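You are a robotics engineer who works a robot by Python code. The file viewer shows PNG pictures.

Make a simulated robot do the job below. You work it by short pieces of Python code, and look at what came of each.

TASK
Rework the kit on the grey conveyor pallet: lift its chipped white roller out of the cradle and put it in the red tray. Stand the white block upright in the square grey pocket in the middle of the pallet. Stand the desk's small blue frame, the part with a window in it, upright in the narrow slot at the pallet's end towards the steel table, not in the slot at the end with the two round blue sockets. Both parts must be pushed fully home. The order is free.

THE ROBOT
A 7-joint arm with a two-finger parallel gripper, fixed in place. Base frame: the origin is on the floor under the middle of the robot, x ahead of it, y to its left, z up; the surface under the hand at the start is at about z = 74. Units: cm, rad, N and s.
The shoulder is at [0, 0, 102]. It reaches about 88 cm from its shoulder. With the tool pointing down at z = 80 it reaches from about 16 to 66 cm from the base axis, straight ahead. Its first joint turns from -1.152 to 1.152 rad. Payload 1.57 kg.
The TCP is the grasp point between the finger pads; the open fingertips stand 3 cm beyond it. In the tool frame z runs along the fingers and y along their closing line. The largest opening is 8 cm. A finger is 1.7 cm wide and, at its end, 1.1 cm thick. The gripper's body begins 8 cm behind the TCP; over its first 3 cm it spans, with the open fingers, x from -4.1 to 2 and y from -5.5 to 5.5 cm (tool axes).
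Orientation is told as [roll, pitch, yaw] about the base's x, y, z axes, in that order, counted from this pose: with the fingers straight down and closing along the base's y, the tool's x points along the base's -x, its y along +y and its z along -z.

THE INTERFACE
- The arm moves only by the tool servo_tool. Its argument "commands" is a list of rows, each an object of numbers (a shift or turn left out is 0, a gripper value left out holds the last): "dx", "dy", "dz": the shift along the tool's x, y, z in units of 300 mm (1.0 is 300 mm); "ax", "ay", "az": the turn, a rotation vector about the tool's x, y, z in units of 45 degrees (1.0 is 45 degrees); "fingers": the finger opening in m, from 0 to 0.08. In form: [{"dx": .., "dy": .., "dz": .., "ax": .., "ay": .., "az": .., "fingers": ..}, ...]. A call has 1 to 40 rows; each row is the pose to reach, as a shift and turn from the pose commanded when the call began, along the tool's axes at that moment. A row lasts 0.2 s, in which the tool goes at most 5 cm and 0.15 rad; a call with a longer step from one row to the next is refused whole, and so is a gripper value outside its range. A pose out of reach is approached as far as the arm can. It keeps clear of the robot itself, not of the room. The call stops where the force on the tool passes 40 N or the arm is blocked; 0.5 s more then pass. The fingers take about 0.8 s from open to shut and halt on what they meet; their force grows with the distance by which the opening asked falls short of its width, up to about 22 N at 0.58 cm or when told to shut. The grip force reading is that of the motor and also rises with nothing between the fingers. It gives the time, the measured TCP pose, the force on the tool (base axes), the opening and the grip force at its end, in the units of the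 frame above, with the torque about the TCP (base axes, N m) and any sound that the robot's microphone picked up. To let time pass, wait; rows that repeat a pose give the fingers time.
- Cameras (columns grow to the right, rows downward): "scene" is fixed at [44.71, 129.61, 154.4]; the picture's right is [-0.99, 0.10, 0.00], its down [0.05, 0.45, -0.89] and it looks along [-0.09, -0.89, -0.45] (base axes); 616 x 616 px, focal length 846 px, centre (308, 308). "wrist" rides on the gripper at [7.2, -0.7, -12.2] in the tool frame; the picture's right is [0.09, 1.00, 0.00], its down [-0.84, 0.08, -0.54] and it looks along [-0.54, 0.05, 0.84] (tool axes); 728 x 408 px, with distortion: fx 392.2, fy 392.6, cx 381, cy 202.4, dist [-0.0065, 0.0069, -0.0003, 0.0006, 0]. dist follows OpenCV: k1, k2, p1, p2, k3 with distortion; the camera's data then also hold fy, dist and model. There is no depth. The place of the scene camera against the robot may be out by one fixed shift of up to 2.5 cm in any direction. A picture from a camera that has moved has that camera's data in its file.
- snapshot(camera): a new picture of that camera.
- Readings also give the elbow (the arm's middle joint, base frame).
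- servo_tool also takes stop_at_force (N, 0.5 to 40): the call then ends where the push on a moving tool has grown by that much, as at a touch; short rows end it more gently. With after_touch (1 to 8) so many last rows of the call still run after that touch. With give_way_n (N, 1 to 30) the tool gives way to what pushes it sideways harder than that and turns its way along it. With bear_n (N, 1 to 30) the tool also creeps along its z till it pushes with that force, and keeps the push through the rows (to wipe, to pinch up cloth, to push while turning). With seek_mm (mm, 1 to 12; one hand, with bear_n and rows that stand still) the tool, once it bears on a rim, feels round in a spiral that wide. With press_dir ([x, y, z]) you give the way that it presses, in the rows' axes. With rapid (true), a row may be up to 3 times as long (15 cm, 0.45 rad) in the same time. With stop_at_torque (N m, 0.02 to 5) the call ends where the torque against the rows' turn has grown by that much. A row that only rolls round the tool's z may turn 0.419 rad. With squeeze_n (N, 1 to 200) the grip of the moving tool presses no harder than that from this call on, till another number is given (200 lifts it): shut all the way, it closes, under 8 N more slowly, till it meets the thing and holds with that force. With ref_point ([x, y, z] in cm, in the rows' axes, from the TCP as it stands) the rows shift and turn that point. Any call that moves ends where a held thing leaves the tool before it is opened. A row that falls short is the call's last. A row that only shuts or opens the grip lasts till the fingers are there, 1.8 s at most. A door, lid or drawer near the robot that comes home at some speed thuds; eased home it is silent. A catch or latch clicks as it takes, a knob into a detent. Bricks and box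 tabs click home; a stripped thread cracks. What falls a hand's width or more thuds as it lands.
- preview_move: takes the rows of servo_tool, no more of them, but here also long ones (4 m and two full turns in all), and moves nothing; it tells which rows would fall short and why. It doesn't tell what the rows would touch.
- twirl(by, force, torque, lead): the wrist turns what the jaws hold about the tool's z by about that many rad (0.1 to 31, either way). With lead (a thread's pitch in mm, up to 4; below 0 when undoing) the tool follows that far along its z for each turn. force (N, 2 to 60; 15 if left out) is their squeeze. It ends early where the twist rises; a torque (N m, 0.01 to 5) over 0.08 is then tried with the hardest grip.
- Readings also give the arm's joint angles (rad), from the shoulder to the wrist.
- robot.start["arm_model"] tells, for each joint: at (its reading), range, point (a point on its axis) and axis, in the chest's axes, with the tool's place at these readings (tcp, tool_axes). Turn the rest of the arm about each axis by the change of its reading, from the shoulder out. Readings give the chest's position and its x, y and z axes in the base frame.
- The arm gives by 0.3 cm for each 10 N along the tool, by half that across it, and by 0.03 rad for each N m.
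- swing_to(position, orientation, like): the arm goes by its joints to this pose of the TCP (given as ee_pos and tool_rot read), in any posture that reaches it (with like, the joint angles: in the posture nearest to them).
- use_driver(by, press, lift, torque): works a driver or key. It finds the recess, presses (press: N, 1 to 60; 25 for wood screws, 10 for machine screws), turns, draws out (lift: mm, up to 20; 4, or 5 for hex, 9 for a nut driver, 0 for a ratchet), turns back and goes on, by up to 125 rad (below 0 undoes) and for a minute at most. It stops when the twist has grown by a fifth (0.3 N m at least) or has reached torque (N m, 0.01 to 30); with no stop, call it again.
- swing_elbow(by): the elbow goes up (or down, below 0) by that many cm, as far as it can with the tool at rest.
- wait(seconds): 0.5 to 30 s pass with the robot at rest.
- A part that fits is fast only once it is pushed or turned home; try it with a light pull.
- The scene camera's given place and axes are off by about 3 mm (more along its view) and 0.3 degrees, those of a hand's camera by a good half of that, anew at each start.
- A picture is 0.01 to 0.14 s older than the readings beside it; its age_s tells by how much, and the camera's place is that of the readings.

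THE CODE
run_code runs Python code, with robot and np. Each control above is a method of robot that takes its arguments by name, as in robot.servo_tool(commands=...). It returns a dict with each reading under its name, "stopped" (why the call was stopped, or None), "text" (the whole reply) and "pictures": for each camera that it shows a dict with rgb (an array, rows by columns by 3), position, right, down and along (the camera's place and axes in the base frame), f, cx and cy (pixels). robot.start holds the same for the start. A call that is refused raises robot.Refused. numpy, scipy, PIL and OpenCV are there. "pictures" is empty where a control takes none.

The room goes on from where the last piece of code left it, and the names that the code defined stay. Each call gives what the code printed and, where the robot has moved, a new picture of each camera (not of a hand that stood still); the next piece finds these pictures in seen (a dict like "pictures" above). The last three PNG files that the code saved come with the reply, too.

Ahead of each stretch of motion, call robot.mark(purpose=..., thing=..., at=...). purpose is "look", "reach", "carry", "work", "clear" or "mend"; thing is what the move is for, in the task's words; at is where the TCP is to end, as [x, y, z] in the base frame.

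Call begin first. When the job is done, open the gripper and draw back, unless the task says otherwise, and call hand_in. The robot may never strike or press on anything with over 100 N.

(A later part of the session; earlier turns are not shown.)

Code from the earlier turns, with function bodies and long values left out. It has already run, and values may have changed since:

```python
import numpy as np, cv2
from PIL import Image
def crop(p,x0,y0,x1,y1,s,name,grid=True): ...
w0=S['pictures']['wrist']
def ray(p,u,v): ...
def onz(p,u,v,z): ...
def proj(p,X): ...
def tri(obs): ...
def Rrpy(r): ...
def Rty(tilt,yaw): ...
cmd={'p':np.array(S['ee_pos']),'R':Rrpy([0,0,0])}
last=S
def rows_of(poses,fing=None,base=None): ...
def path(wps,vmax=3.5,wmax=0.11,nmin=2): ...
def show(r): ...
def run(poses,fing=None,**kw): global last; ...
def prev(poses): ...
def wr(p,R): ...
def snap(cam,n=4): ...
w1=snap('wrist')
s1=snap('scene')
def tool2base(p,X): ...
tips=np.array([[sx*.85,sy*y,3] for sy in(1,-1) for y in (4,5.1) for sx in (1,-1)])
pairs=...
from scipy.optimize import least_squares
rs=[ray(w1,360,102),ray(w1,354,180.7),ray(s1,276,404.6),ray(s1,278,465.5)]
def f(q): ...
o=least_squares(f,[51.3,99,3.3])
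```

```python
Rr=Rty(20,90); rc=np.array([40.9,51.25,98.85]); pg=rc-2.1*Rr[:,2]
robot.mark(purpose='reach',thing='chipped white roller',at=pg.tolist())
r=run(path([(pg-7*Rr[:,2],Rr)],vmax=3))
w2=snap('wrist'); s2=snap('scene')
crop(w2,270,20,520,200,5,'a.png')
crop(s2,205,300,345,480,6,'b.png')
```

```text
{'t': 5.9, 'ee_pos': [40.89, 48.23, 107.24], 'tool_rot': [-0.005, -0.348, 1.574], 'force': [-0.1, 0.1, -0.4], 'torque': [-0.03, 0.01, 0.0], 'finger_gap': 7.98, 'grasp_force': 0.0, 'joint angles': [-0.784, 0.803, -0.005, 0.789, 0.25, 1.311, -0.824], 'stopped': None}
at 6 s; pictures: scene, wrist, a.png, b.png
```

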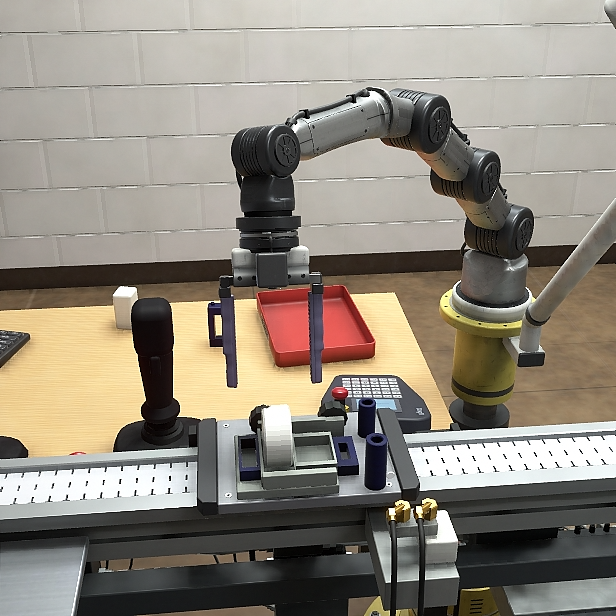

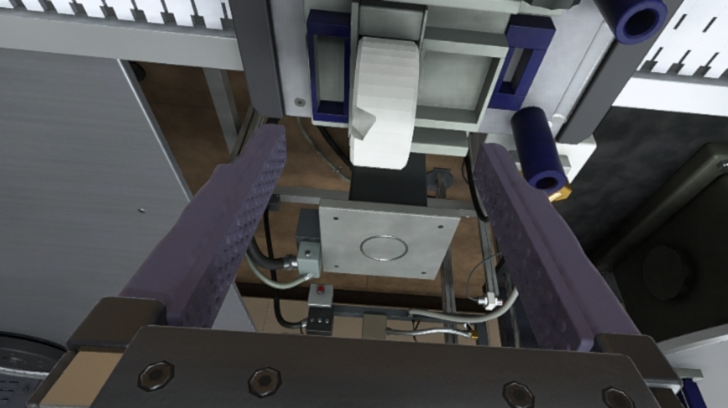

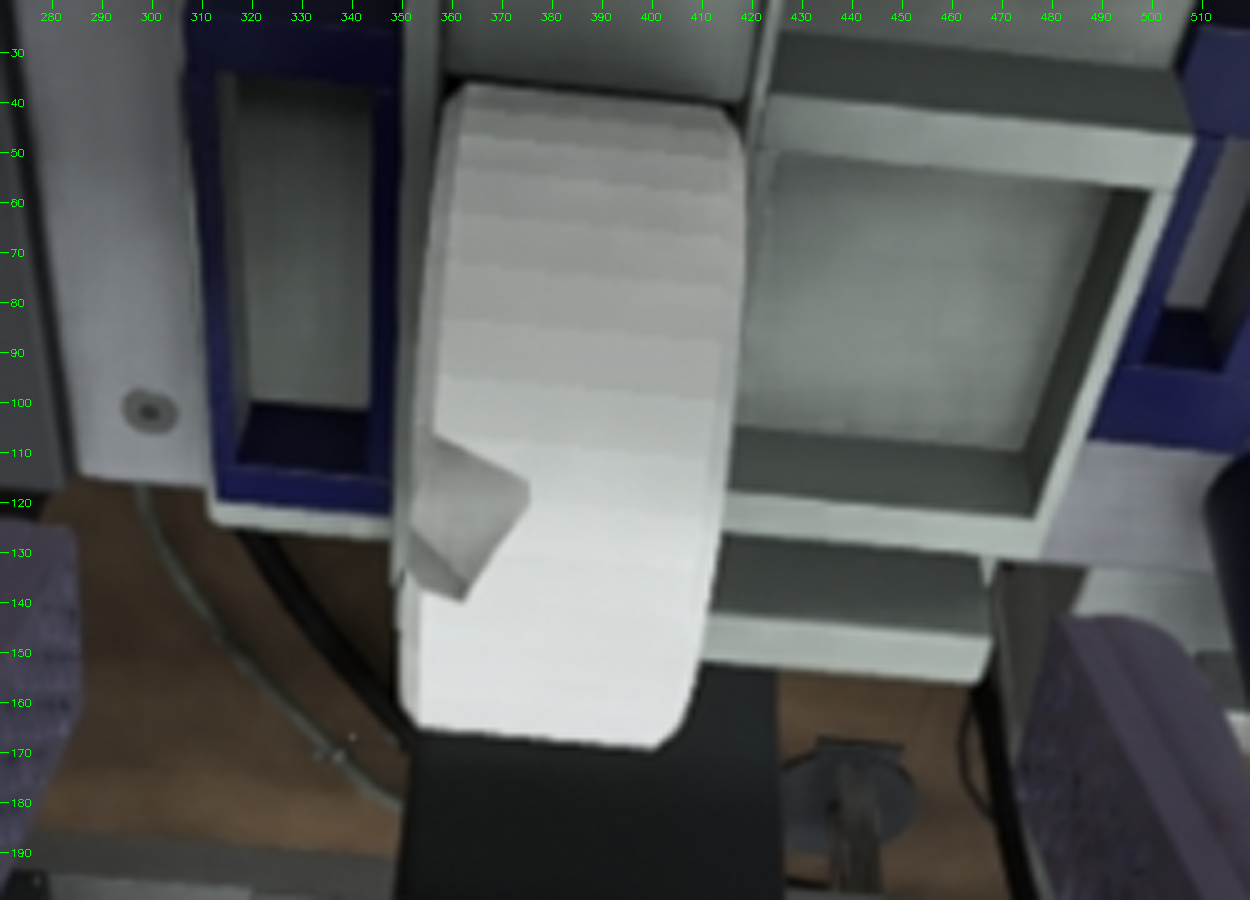

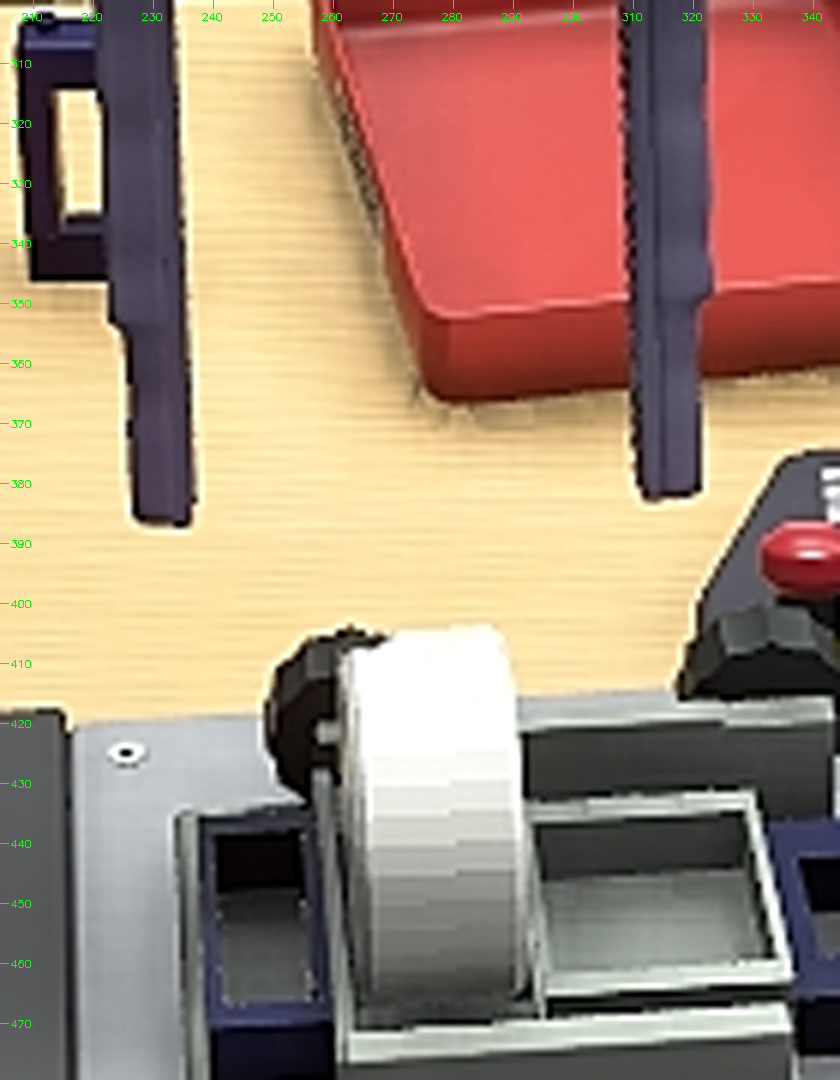

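```python
rs+= [ray(w2,387,38.3),ray(w2,378,167)]
o=least_squares(f,[51.3,99,3.3]);print(o.x,o.fun)
print(onz(w2,350.5,122,102),onz(w2,414.5,126,102))
for k,a,b in [('slot++',(316.2,146.3),(316.3,112.5)),('slot+-',(314.6,99.5),(313,34)),('pock--',(428.8,112.4),(500,57.8)),('pock-+',(420.3,152.8),(476.5,123.3)),('screw2',(304.7,139.7),(299.5,102))]:
    print(k,tri([(w1,*a),(w2,*b)]),onz(w1,*a,96.8),onz(w2,*b,96.8))
print(np.c_[tips,proj(s2,tool2base(s2,tips))])
def gam(p,g=0.55): return (255*(p['f32']/255)**g).astype(np.uint8)
crop(gam(w2),295,0,375,135,8,'a.png')
```

```text
[51.28 98.88  3.43] [ 0.08  0.   -0.06 -0.05 -0.03  0.05]
[ 42.41  50.02 102.  ] [ 39.32  49.9  102.  ]
slot++ (array([ 42.89,  43.81, 108.77]), [0.03, 0.03]) [44.81 53.88 96.8 ] [44.93 54.08 96.8 ]
slot+- (array([45.05, 49.5 , 95.46]), [0.06, 0.06]) [44.78 48.6  96.8 ] [44.88 48.74 96.8 ]
pock-- (array([34.55, 49.12, 96.53]), [0.04, 0.04]) [34.62 48.89 96.8 ] [34.62 49.01 96.8 ]
pock-+ (array([34.62, 53.61, 96.88]), [0.05, 0.05]) [34.61 53.61 96.8 ] [34.58 53.74 96.8 ]
screw2 (array([45.6 , 52.04, 98.31]), [0.07, 0.07]) [45.89 53.17 96.8 ] [45.95 53.37 96.8 ]
[[  0.85   4.     3.   303.81 380.25]
 [ -0.85   4.     3.   305.24 383.34]
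 [  0.85   5.1    3.   313.5  379.76]
 [ -0.85   5.1    3.   315.11 382.84]
 [  0.85  -4.     3.   232.67 383.85]
 [ -0.85  -4.     3.   232.83 387.03]
 [  0.85  -5.1    3.   222.8  384.35]
 [ -0.85  -5.1    3.   222.79 387.54]]
at 6 s; pictures: a.png
```

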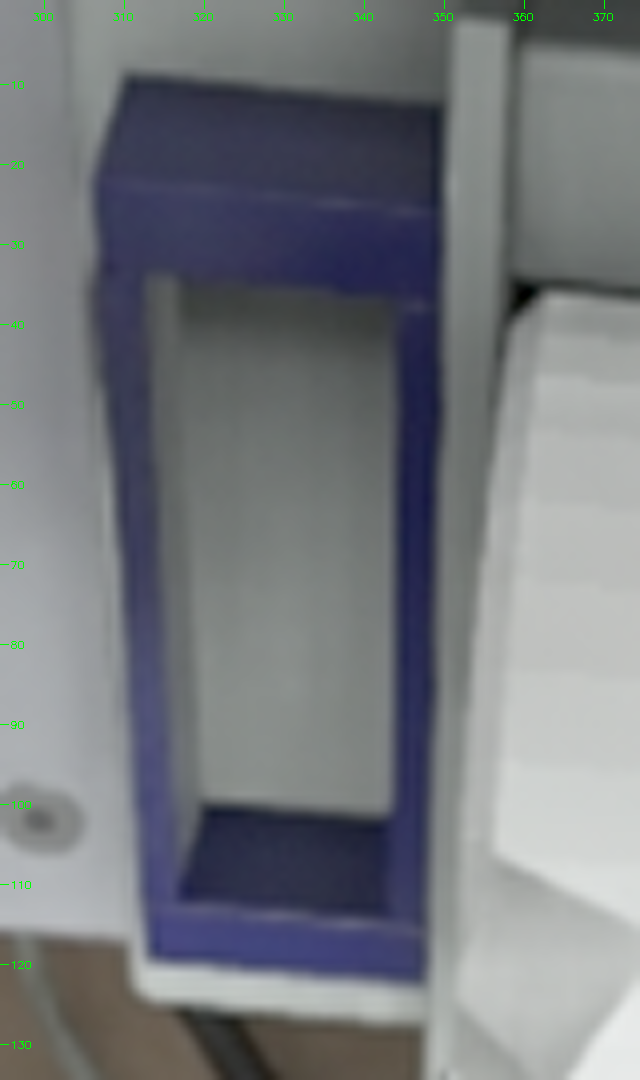

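```python
rc=np.array([40.92,51.28,98.87]); pg=rc-2.1*Rr[:,2]
robot.mark(purpose='reach',thing='chipped white roller',at=pg.tolist())
ps=path([(pg,Rr)],vmax=2)
r=run(ps,fing=0.055)
if not r['stopped'] and np.linalg.norm(r['force'])<3:
    w3=snap('wrist')
    r=run([(pg,Rr)],fing=0.0)
```

```text
{'t': 7.3, 'ee_pos': [40.93, 50.69, 100.78], 'tool_rot': [-0.004, -0.346, 1.574], 'force': [0.4, -0.4, -0.6], 'torque': [0.0, -0.03, -0.02], 'finger_gap': 5.51, 'grasp_force': 0.2, 'joint angles': [-0.813, 0.857, 0.052, 0.815, 0.253, 1.171, -0.829], 'stopped': None}
{'t': 8.1, 'ee_pos': [40.93, 50.7, 100.79], 'tool_rot': [-0.004, -0.346, 1.574], 'force': [0.2, 0.0, -0.5], 'torque': [0.01, 0.01, -0.03], 'finger_gap': 2.98, 'grasp_force': 22.5, 'joint angles': [-0.813, 0.857, 0.052, 0.815, 0.253, 1.171, -0.829], 'stopped': None}
at 8 s; pictures: scene, wrist
```

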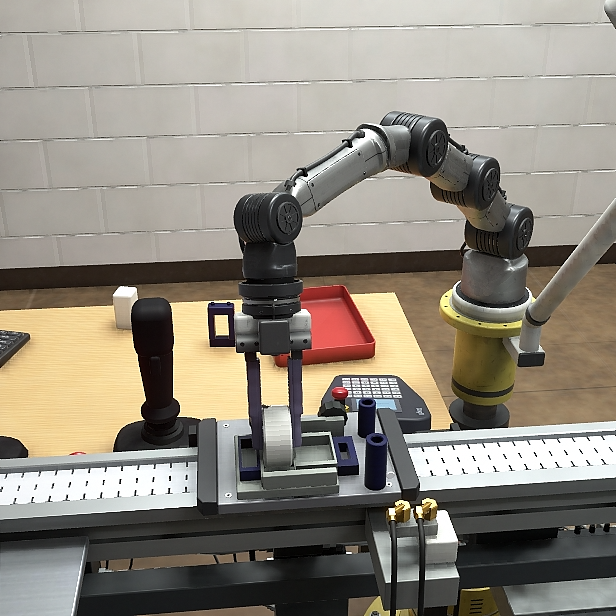

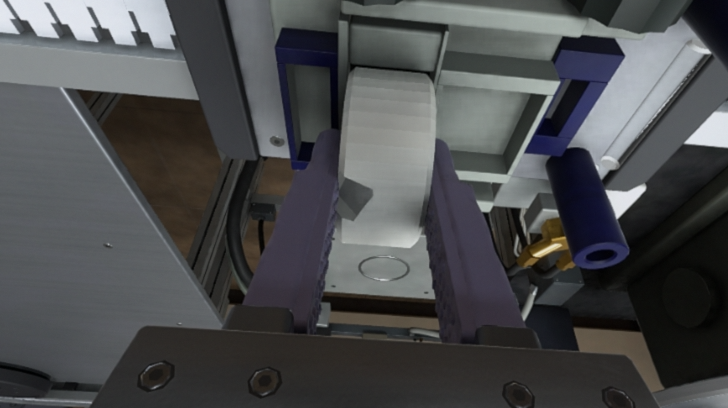

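```python
w4=snap('wrist'); s4=snap('scene')
Rt=Rty(8,-5); pt=np.array([29,-18.5,82.0])
ps=path([(pg+[0,0,4.5],Rr),(pg+[-0.5,-5,9],Rty(20,88)),([38,22,108],Rty(15,55)),([31,-10,95],Rty(9,2)),(pt+[0,0,4],Rt),(pt,Rt)],vmax=3.8)
ps=[(pg+[0,0,.4],Rr)]+ps
print(len(ps),max(wr(*x) for x in ps),max(np.linalg.norm(ps[i+1][0]-ps[i][0]) for i in range(len(ps)-1)));print(np.array([x[0] for x in ps[:6]]))
t=robot.preview_move(commands=rows_of(ps))['text'];print(t)
if 'every row' in t:
    robot.mark(purpose='carry',thing='chipped white roller',at=[29,-18.5,79.9])
    r=run(ps)
```

```text
26 63.76253344730078 4.268450105162589
[[ 40.92  50.56 101.24]
 [ 40.92  50.56 102.19]
 [ 40.92  50.56 104.87]
 [ 40.75  48.89 108.16]
 [ 40.4   45.34 109.84]
 [ 40.08  41.98 109.77]]
every row is in reach
{'t': 13.7, 'ee_pos': [29.02, -18.6, 81.96], 'tool_rot': [-0.003, -0.138, -0.088], 'force': [0.5, -0.5, -1.0], 'torque': [0.0, 0.0, 0.0], 'finger_gap': 2.98, 'grasp_force': 21.8, 'joint angles': [0.609, 0.213, 0.621, 1.976, 0.305, 0.22, -0.815], 'stopped': None}
at 14 s; pictures: scene, wrist
```

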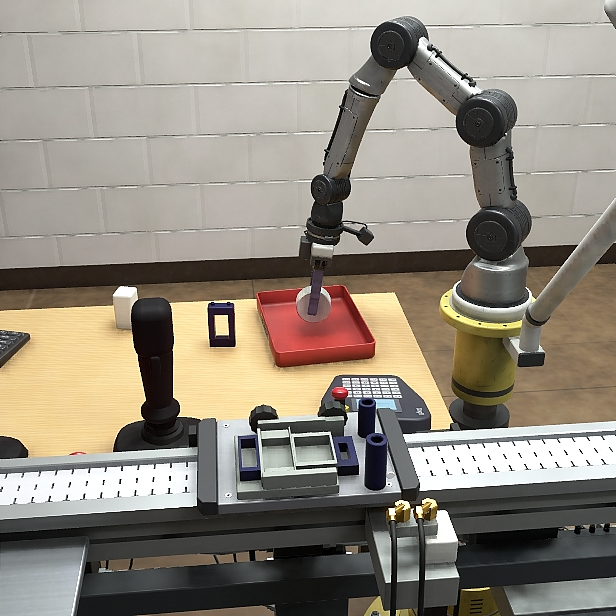

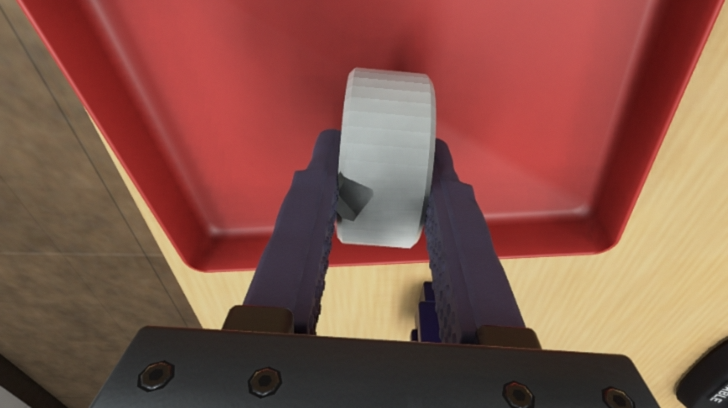

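```python
robot.mark(purpose='carry',thing='chipped white roller',at=[29,-18.5,79.8])
zs=[81.5,81.0,80.6,80.3,80.1,79.9,79.7,79.5,79.3,79.1,78.9]
r=run([(np.array([29,-18.5,z]),Rt) for z in zs],stop_at_force=2.5)
s5=snap('scene');crop(s5,225,395,365,510,9,'c.png')
crop(gam(s5),195,292,250,355,14,'b.png')
crop(s5,103,275,150,340,14,'a.png')
```

```text
!! t: 16.1
ee_pos: [29.1, -18.55, 79.72]
tool_rot: [-0.001, -0.138, -0.088]
force: [-0.2, -0.1, 0.2]
torque: [0.04, 0.0, -0.03]
finger_gap: 2.98
grasp_force: 21.7
joint angles: [0.613, 0.234, 0.705, 1.918, 0.391, 0.176, -0.906]
elbow: [16.89, -11.97, 128.59]
joints allow a turn about the tool's z of: [4.712, -2.269]
chest position: [0.16, 0.01, 102.11]
chest axes: [[1.0, 0.0, 0.0], [0.0, 1.0, 0.0], [0.0, 0.0, 1.0]]
stopped in row 10: the force on the tool changed by as much as was asked; the commanded pose now lies on the row's line, as far along as the tool got
at 16 s; pictures: scene, wrist, c.png, b.png, a.png
```

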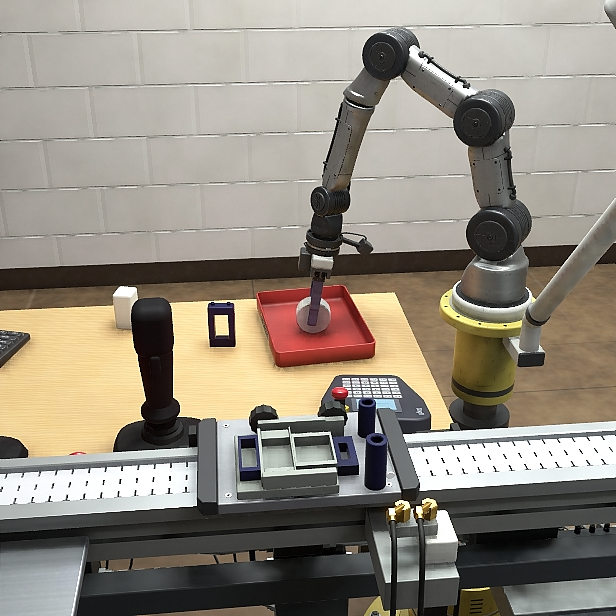

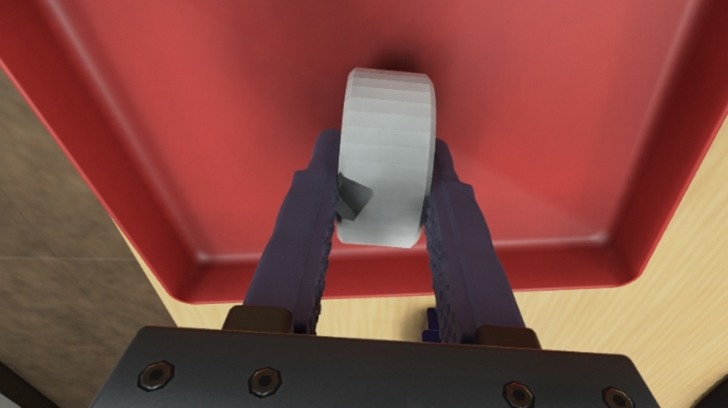

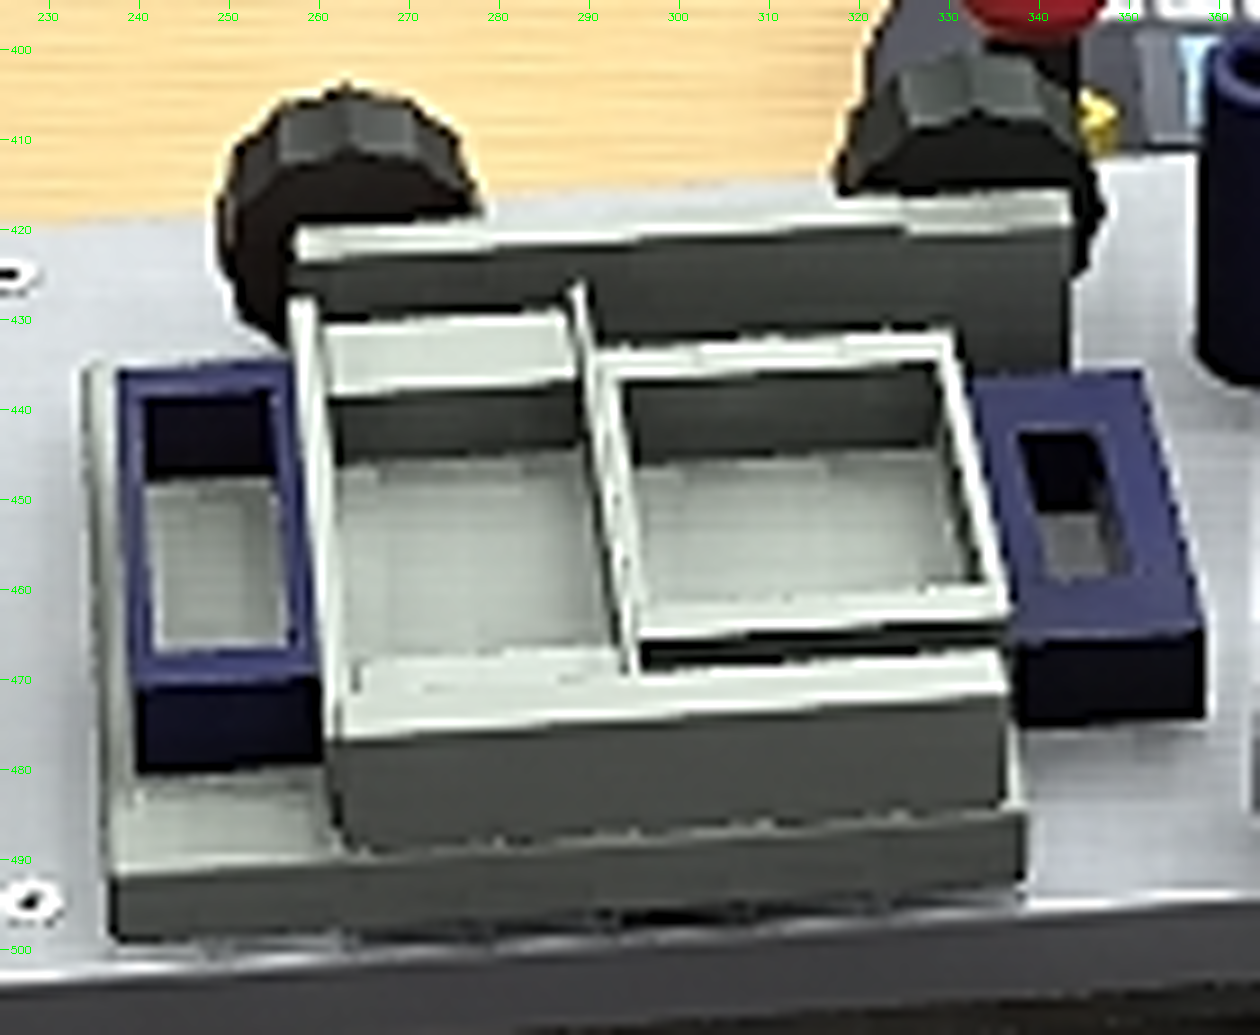

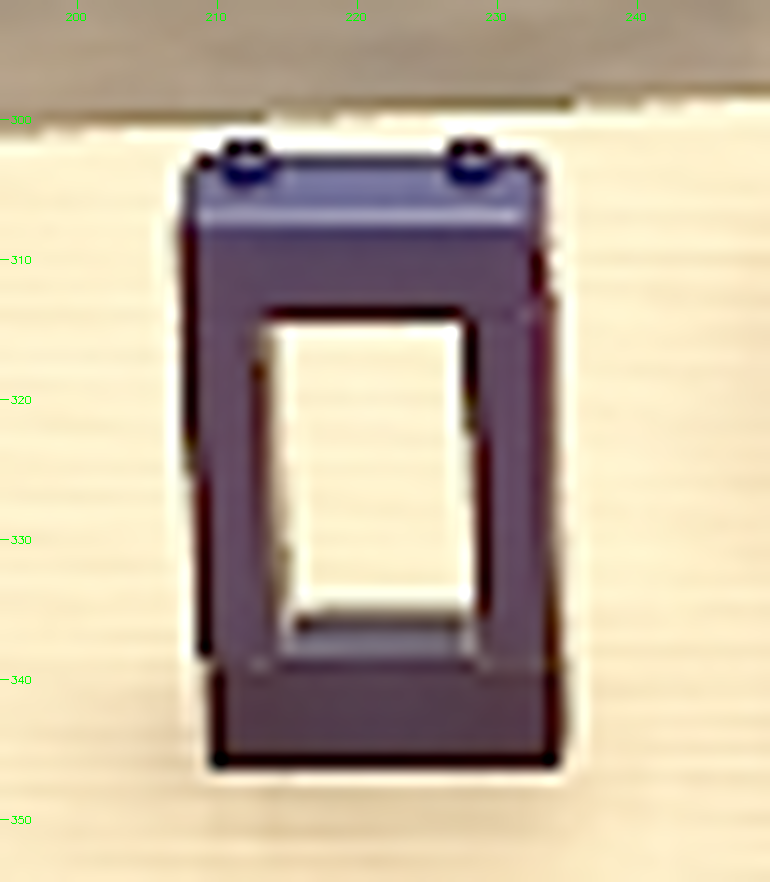

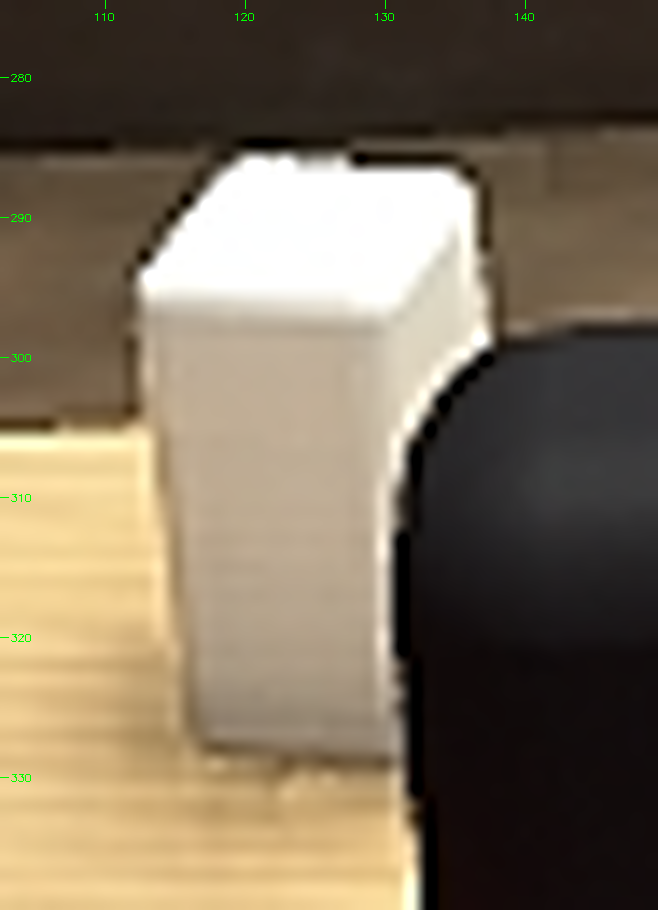

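```python
cmd['p']=np.array([29,-18.5,79.72]);cmd['R']=Rt
def run(poses,fing=None,**kw):
    global last
    if fing is not None and np.isscalar(fing): fing=[fing]*len(poses)
    p0=cmd['p'].copy()
    r=robot.servo_tool(commands=rows_of(poses,fing),**kw); last=r
    if r['stopped'] and "row's line" in r['text']:
        d=np.array(poses[-1][0])-p0; d/=np.linalg.norm(d); cmd['p']=p0+d*((np.array(r['ee_pos'])-p0)@d); cmd['R']=poses[-1][1]; print('!',r['text'])
    elif r['stopped'] or 'bear_n' in kw or np.linalg.norm(np.array(r['ee_pos'])-poses[-1][0])>1.2:
        print('!!',r['text']); cmd['p']=np.array(r['ee_pos']); cmd['R']=Rrpy(r['tool_rot'])
    else:
        cmd['p']=np.array(poses[-1][0],float); cmd['R']=poses[-1][1]; show(r)
        extra=r['text'].split('chest axes')[-1].split('\n')[1:]
        if extra or 'sound' in r['text']: print(r['text'])
    return r
def ortho(p,z,x0,x1,y0,y1,s,name=None,g=1):
    xs=np.arange(x0,x1,1/s);ys=np.arange(y1,y0,-1/s);X,Y=np.meshgrid(xs,ys)
    uv=proj(p,np.c_[X.ravel(),Y.ravel(),np.full(X.size,z)]).astype(np.float32)
    src=p.get('f32',p['rgb'].astype(np.float32))
    im=cv2.remap(src,uv[:,0].reshape(X.shape),uv[:,1].reshape(X.shape),cv2.INTER_CUBIC)
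    im=(255*(np.clip(im,0,255)/255)**g).astype(np.uint8)
    for x in range(int(np.ceil(x0)),int(x1)+1):
        cv2.putText(im,str(x),(int((x-x0)*s)-8,12),0,.4,(255,0,0),1)
        for y in range(int(np.ceil(y0)),int(np.floor(y1))+1):
            cv2.drawMarker(im,(int(round((x-x0)*s)),int(round((y1-y)*s))),(255,0,0),0,7)
            cv2.putText(im,str(y),(2,int((y1-y)*s)+4),0,.4,(255,0,0),1)
    if name: Image.fromarray(im).save(name)
    return im
ortho(w0,81.5,61,70,-29,-20,100,'a.png');ortho(w0,82.7,42,51,-18,-11,100,'b.png',.6)
```

```text
at 16 s; pictures: a.png, b.png
```

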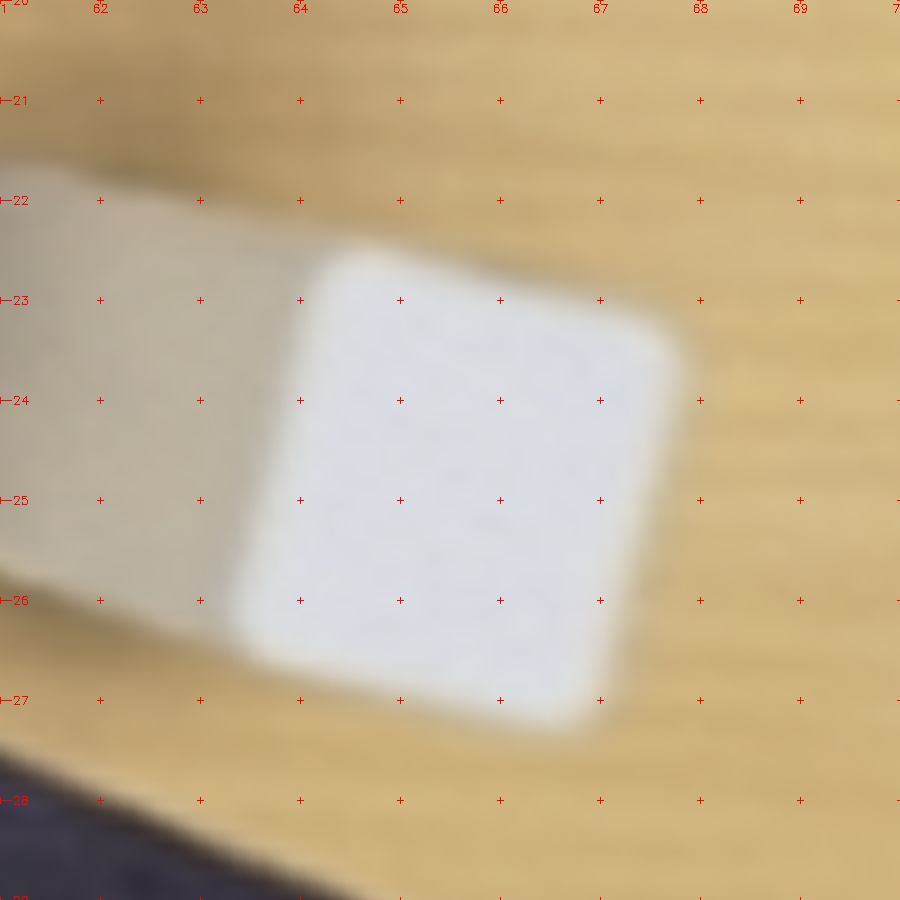

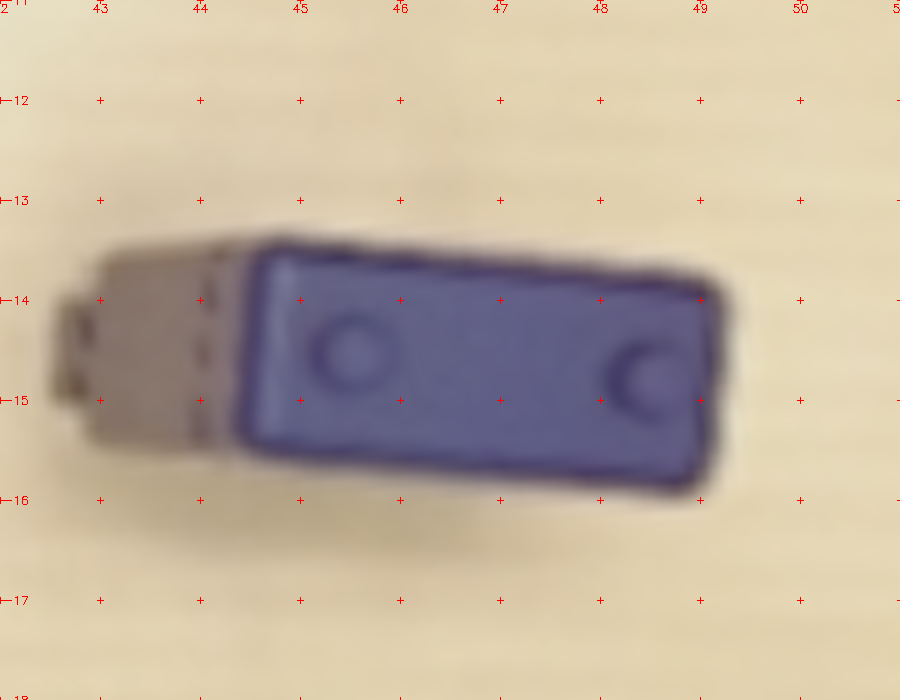

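```python
robot.mark(purpose='clear',thing='chipped white roller',at=[33,-19,90])
p0=cmd['p'].copy()
ps=path([(p0+[-0.3,0,5.5],Rt),([33,-19,90],Rty(12,-7))],vmax=3)
r=run([(p0,Rt)]+ps,fing=[0.05]+[0.07]*len(ps))
w5=snap('wrist')
Rb=Rty(20,-14); hb=np.array([np.cos(np.radians(-14)),np.sin(np.radians(-14)),0]); pb=np.array([65.55,-24.95,80.3])-0.3*hb
robot.mark(purpose='reach',thing='white block',at=pb.tolist())
r=run(path([([48,-21.7,92],Rty(17,-11)),(pb-8.5*Rb[:,2],Rb)]))
w6=snap('wrist'); s6=snap('scene')
crop(gam(w5),380,120,520,280,6,'a.png')
crop(w6,310,0,460,180,6,'b.png')
```

```text
{'t': 18.1, 'ee_pos': [33.0, -18.82, 89.94], 'tool_rot': [0.002, -0.209, -0.121], 'force': [0.2, -0.2, 0.3], 'torque': [0.02, 0.0, -0.01], 'finger_gap': 7.0, 'grasp_force': 0.0, 'joint angles': [0.578, 0.131, 0.466, 1.95, 0.23, 0.421, -0.66], 'stopped': None}
{'t': 20.6, 'ee_pos': [62.37, -24.18, 88.37], 'tool_rot': [0.002, -0.341, -0.245], 'force': [-0.1, -0.2, 0.7], 'torque': [-0.02, 0.0, 0.0], 'finger_gap': 7.0, 'grasp_force': 0.1, 'joint angles': [0.386, 0.918, 0.152, 0.967, 0.07, 0.764, -0.183], 'stopped': None}
at 21 s; pictures: scene, wrist, a.png, b.png
```

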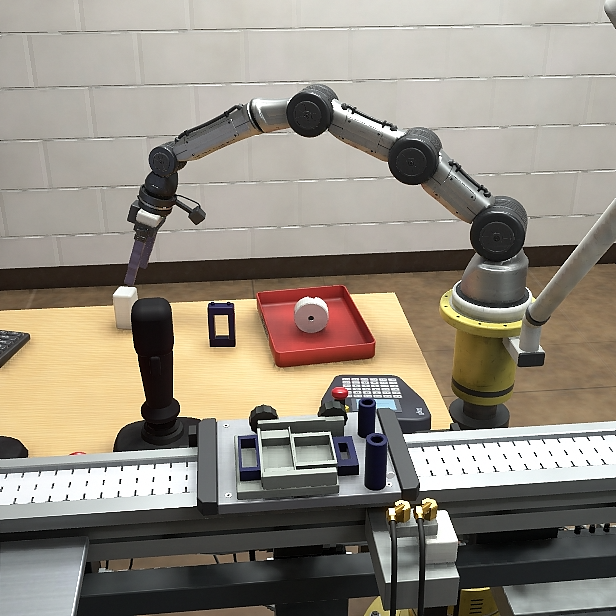

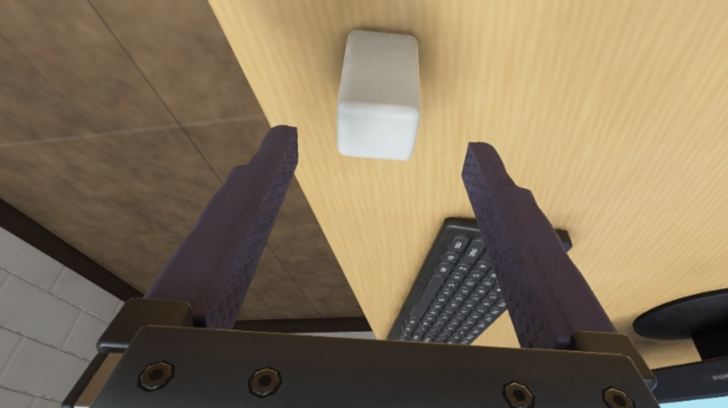

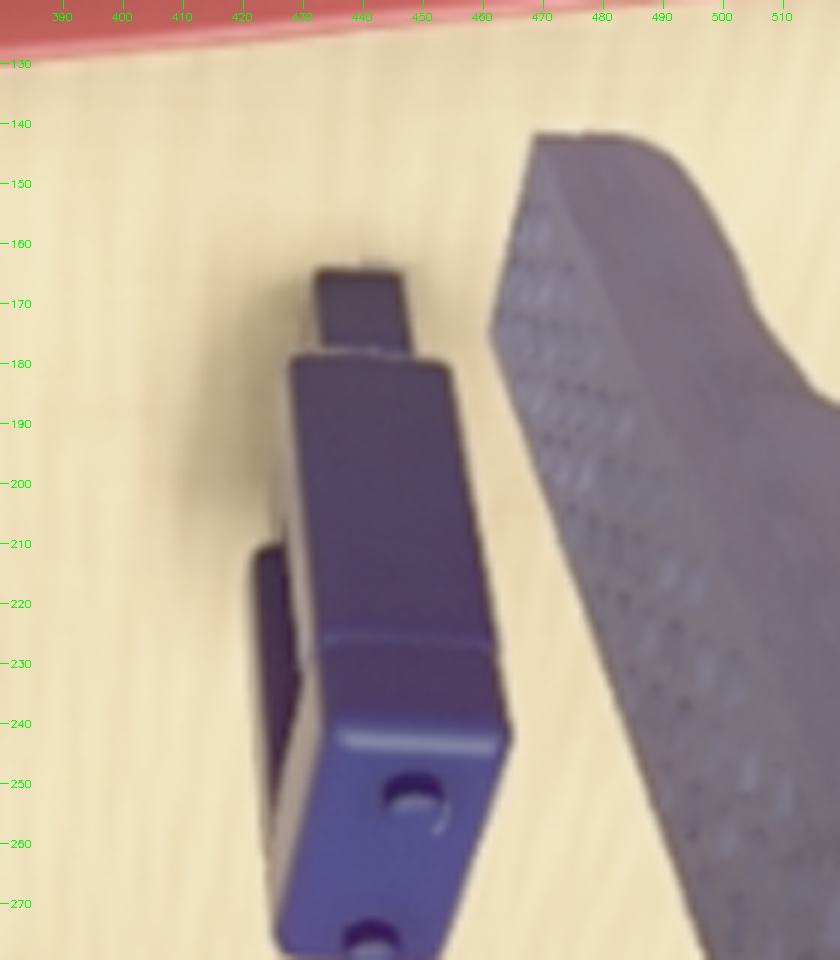

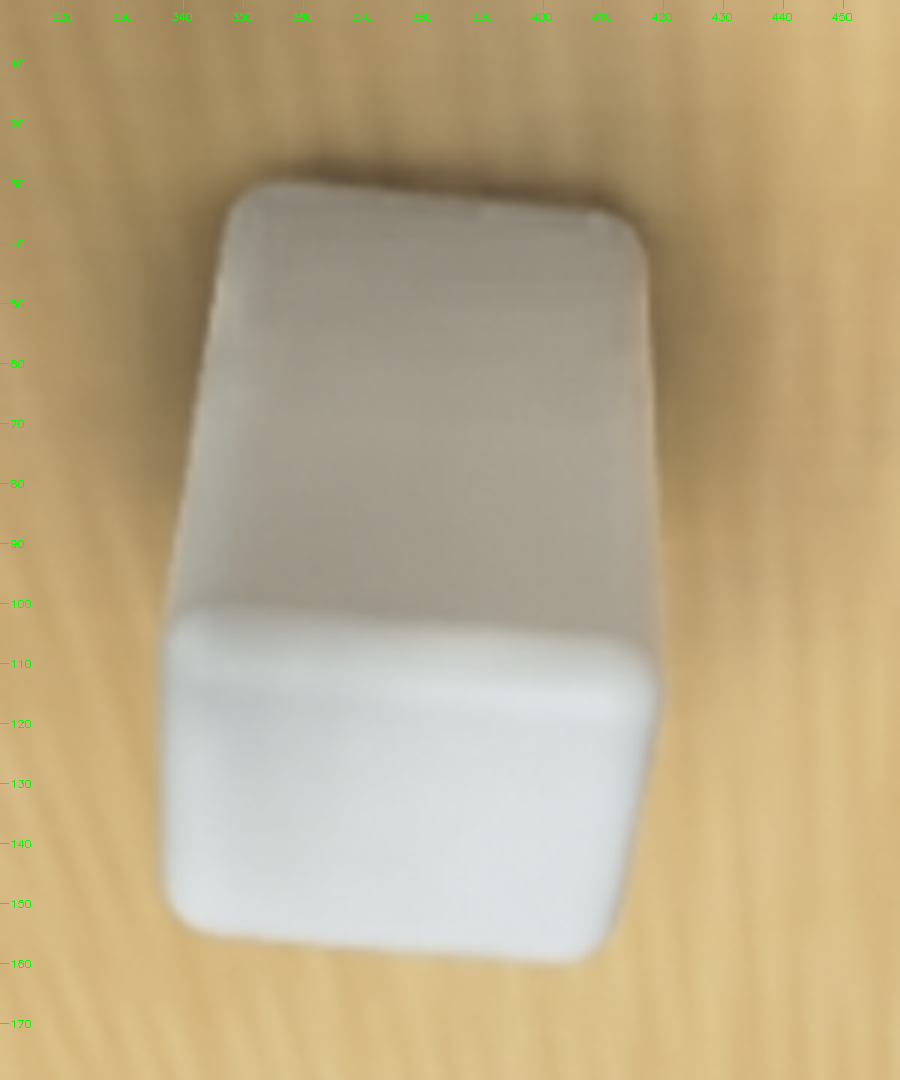

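```python
crop(gam(w4,.6),255,15,375,185,7,'a.png')
crop(gam(w4,.8),420,30,630,220,6,'b.png')
A=np.hstack([gam(w6)[115:185,270:320],gam(w6)[125:195,445:495]])
crop(gam(w6),280,115,310,175,14,'t1.png');crop(gam(w6),450,130,480,190,14,'t2.png');crop(gam(s6,.7),110,255,150,315,14,'t3.png')
Image.fromarray(np.hstack([np.array(Image.open(f't{i}.png')) for i in (1,2,3)])).save('c.png')
import os
for i in (1,2,3): os.remove(f't{i}.png')
```

```text
at 21 s; pictures: a.png, b.png, c.png
```

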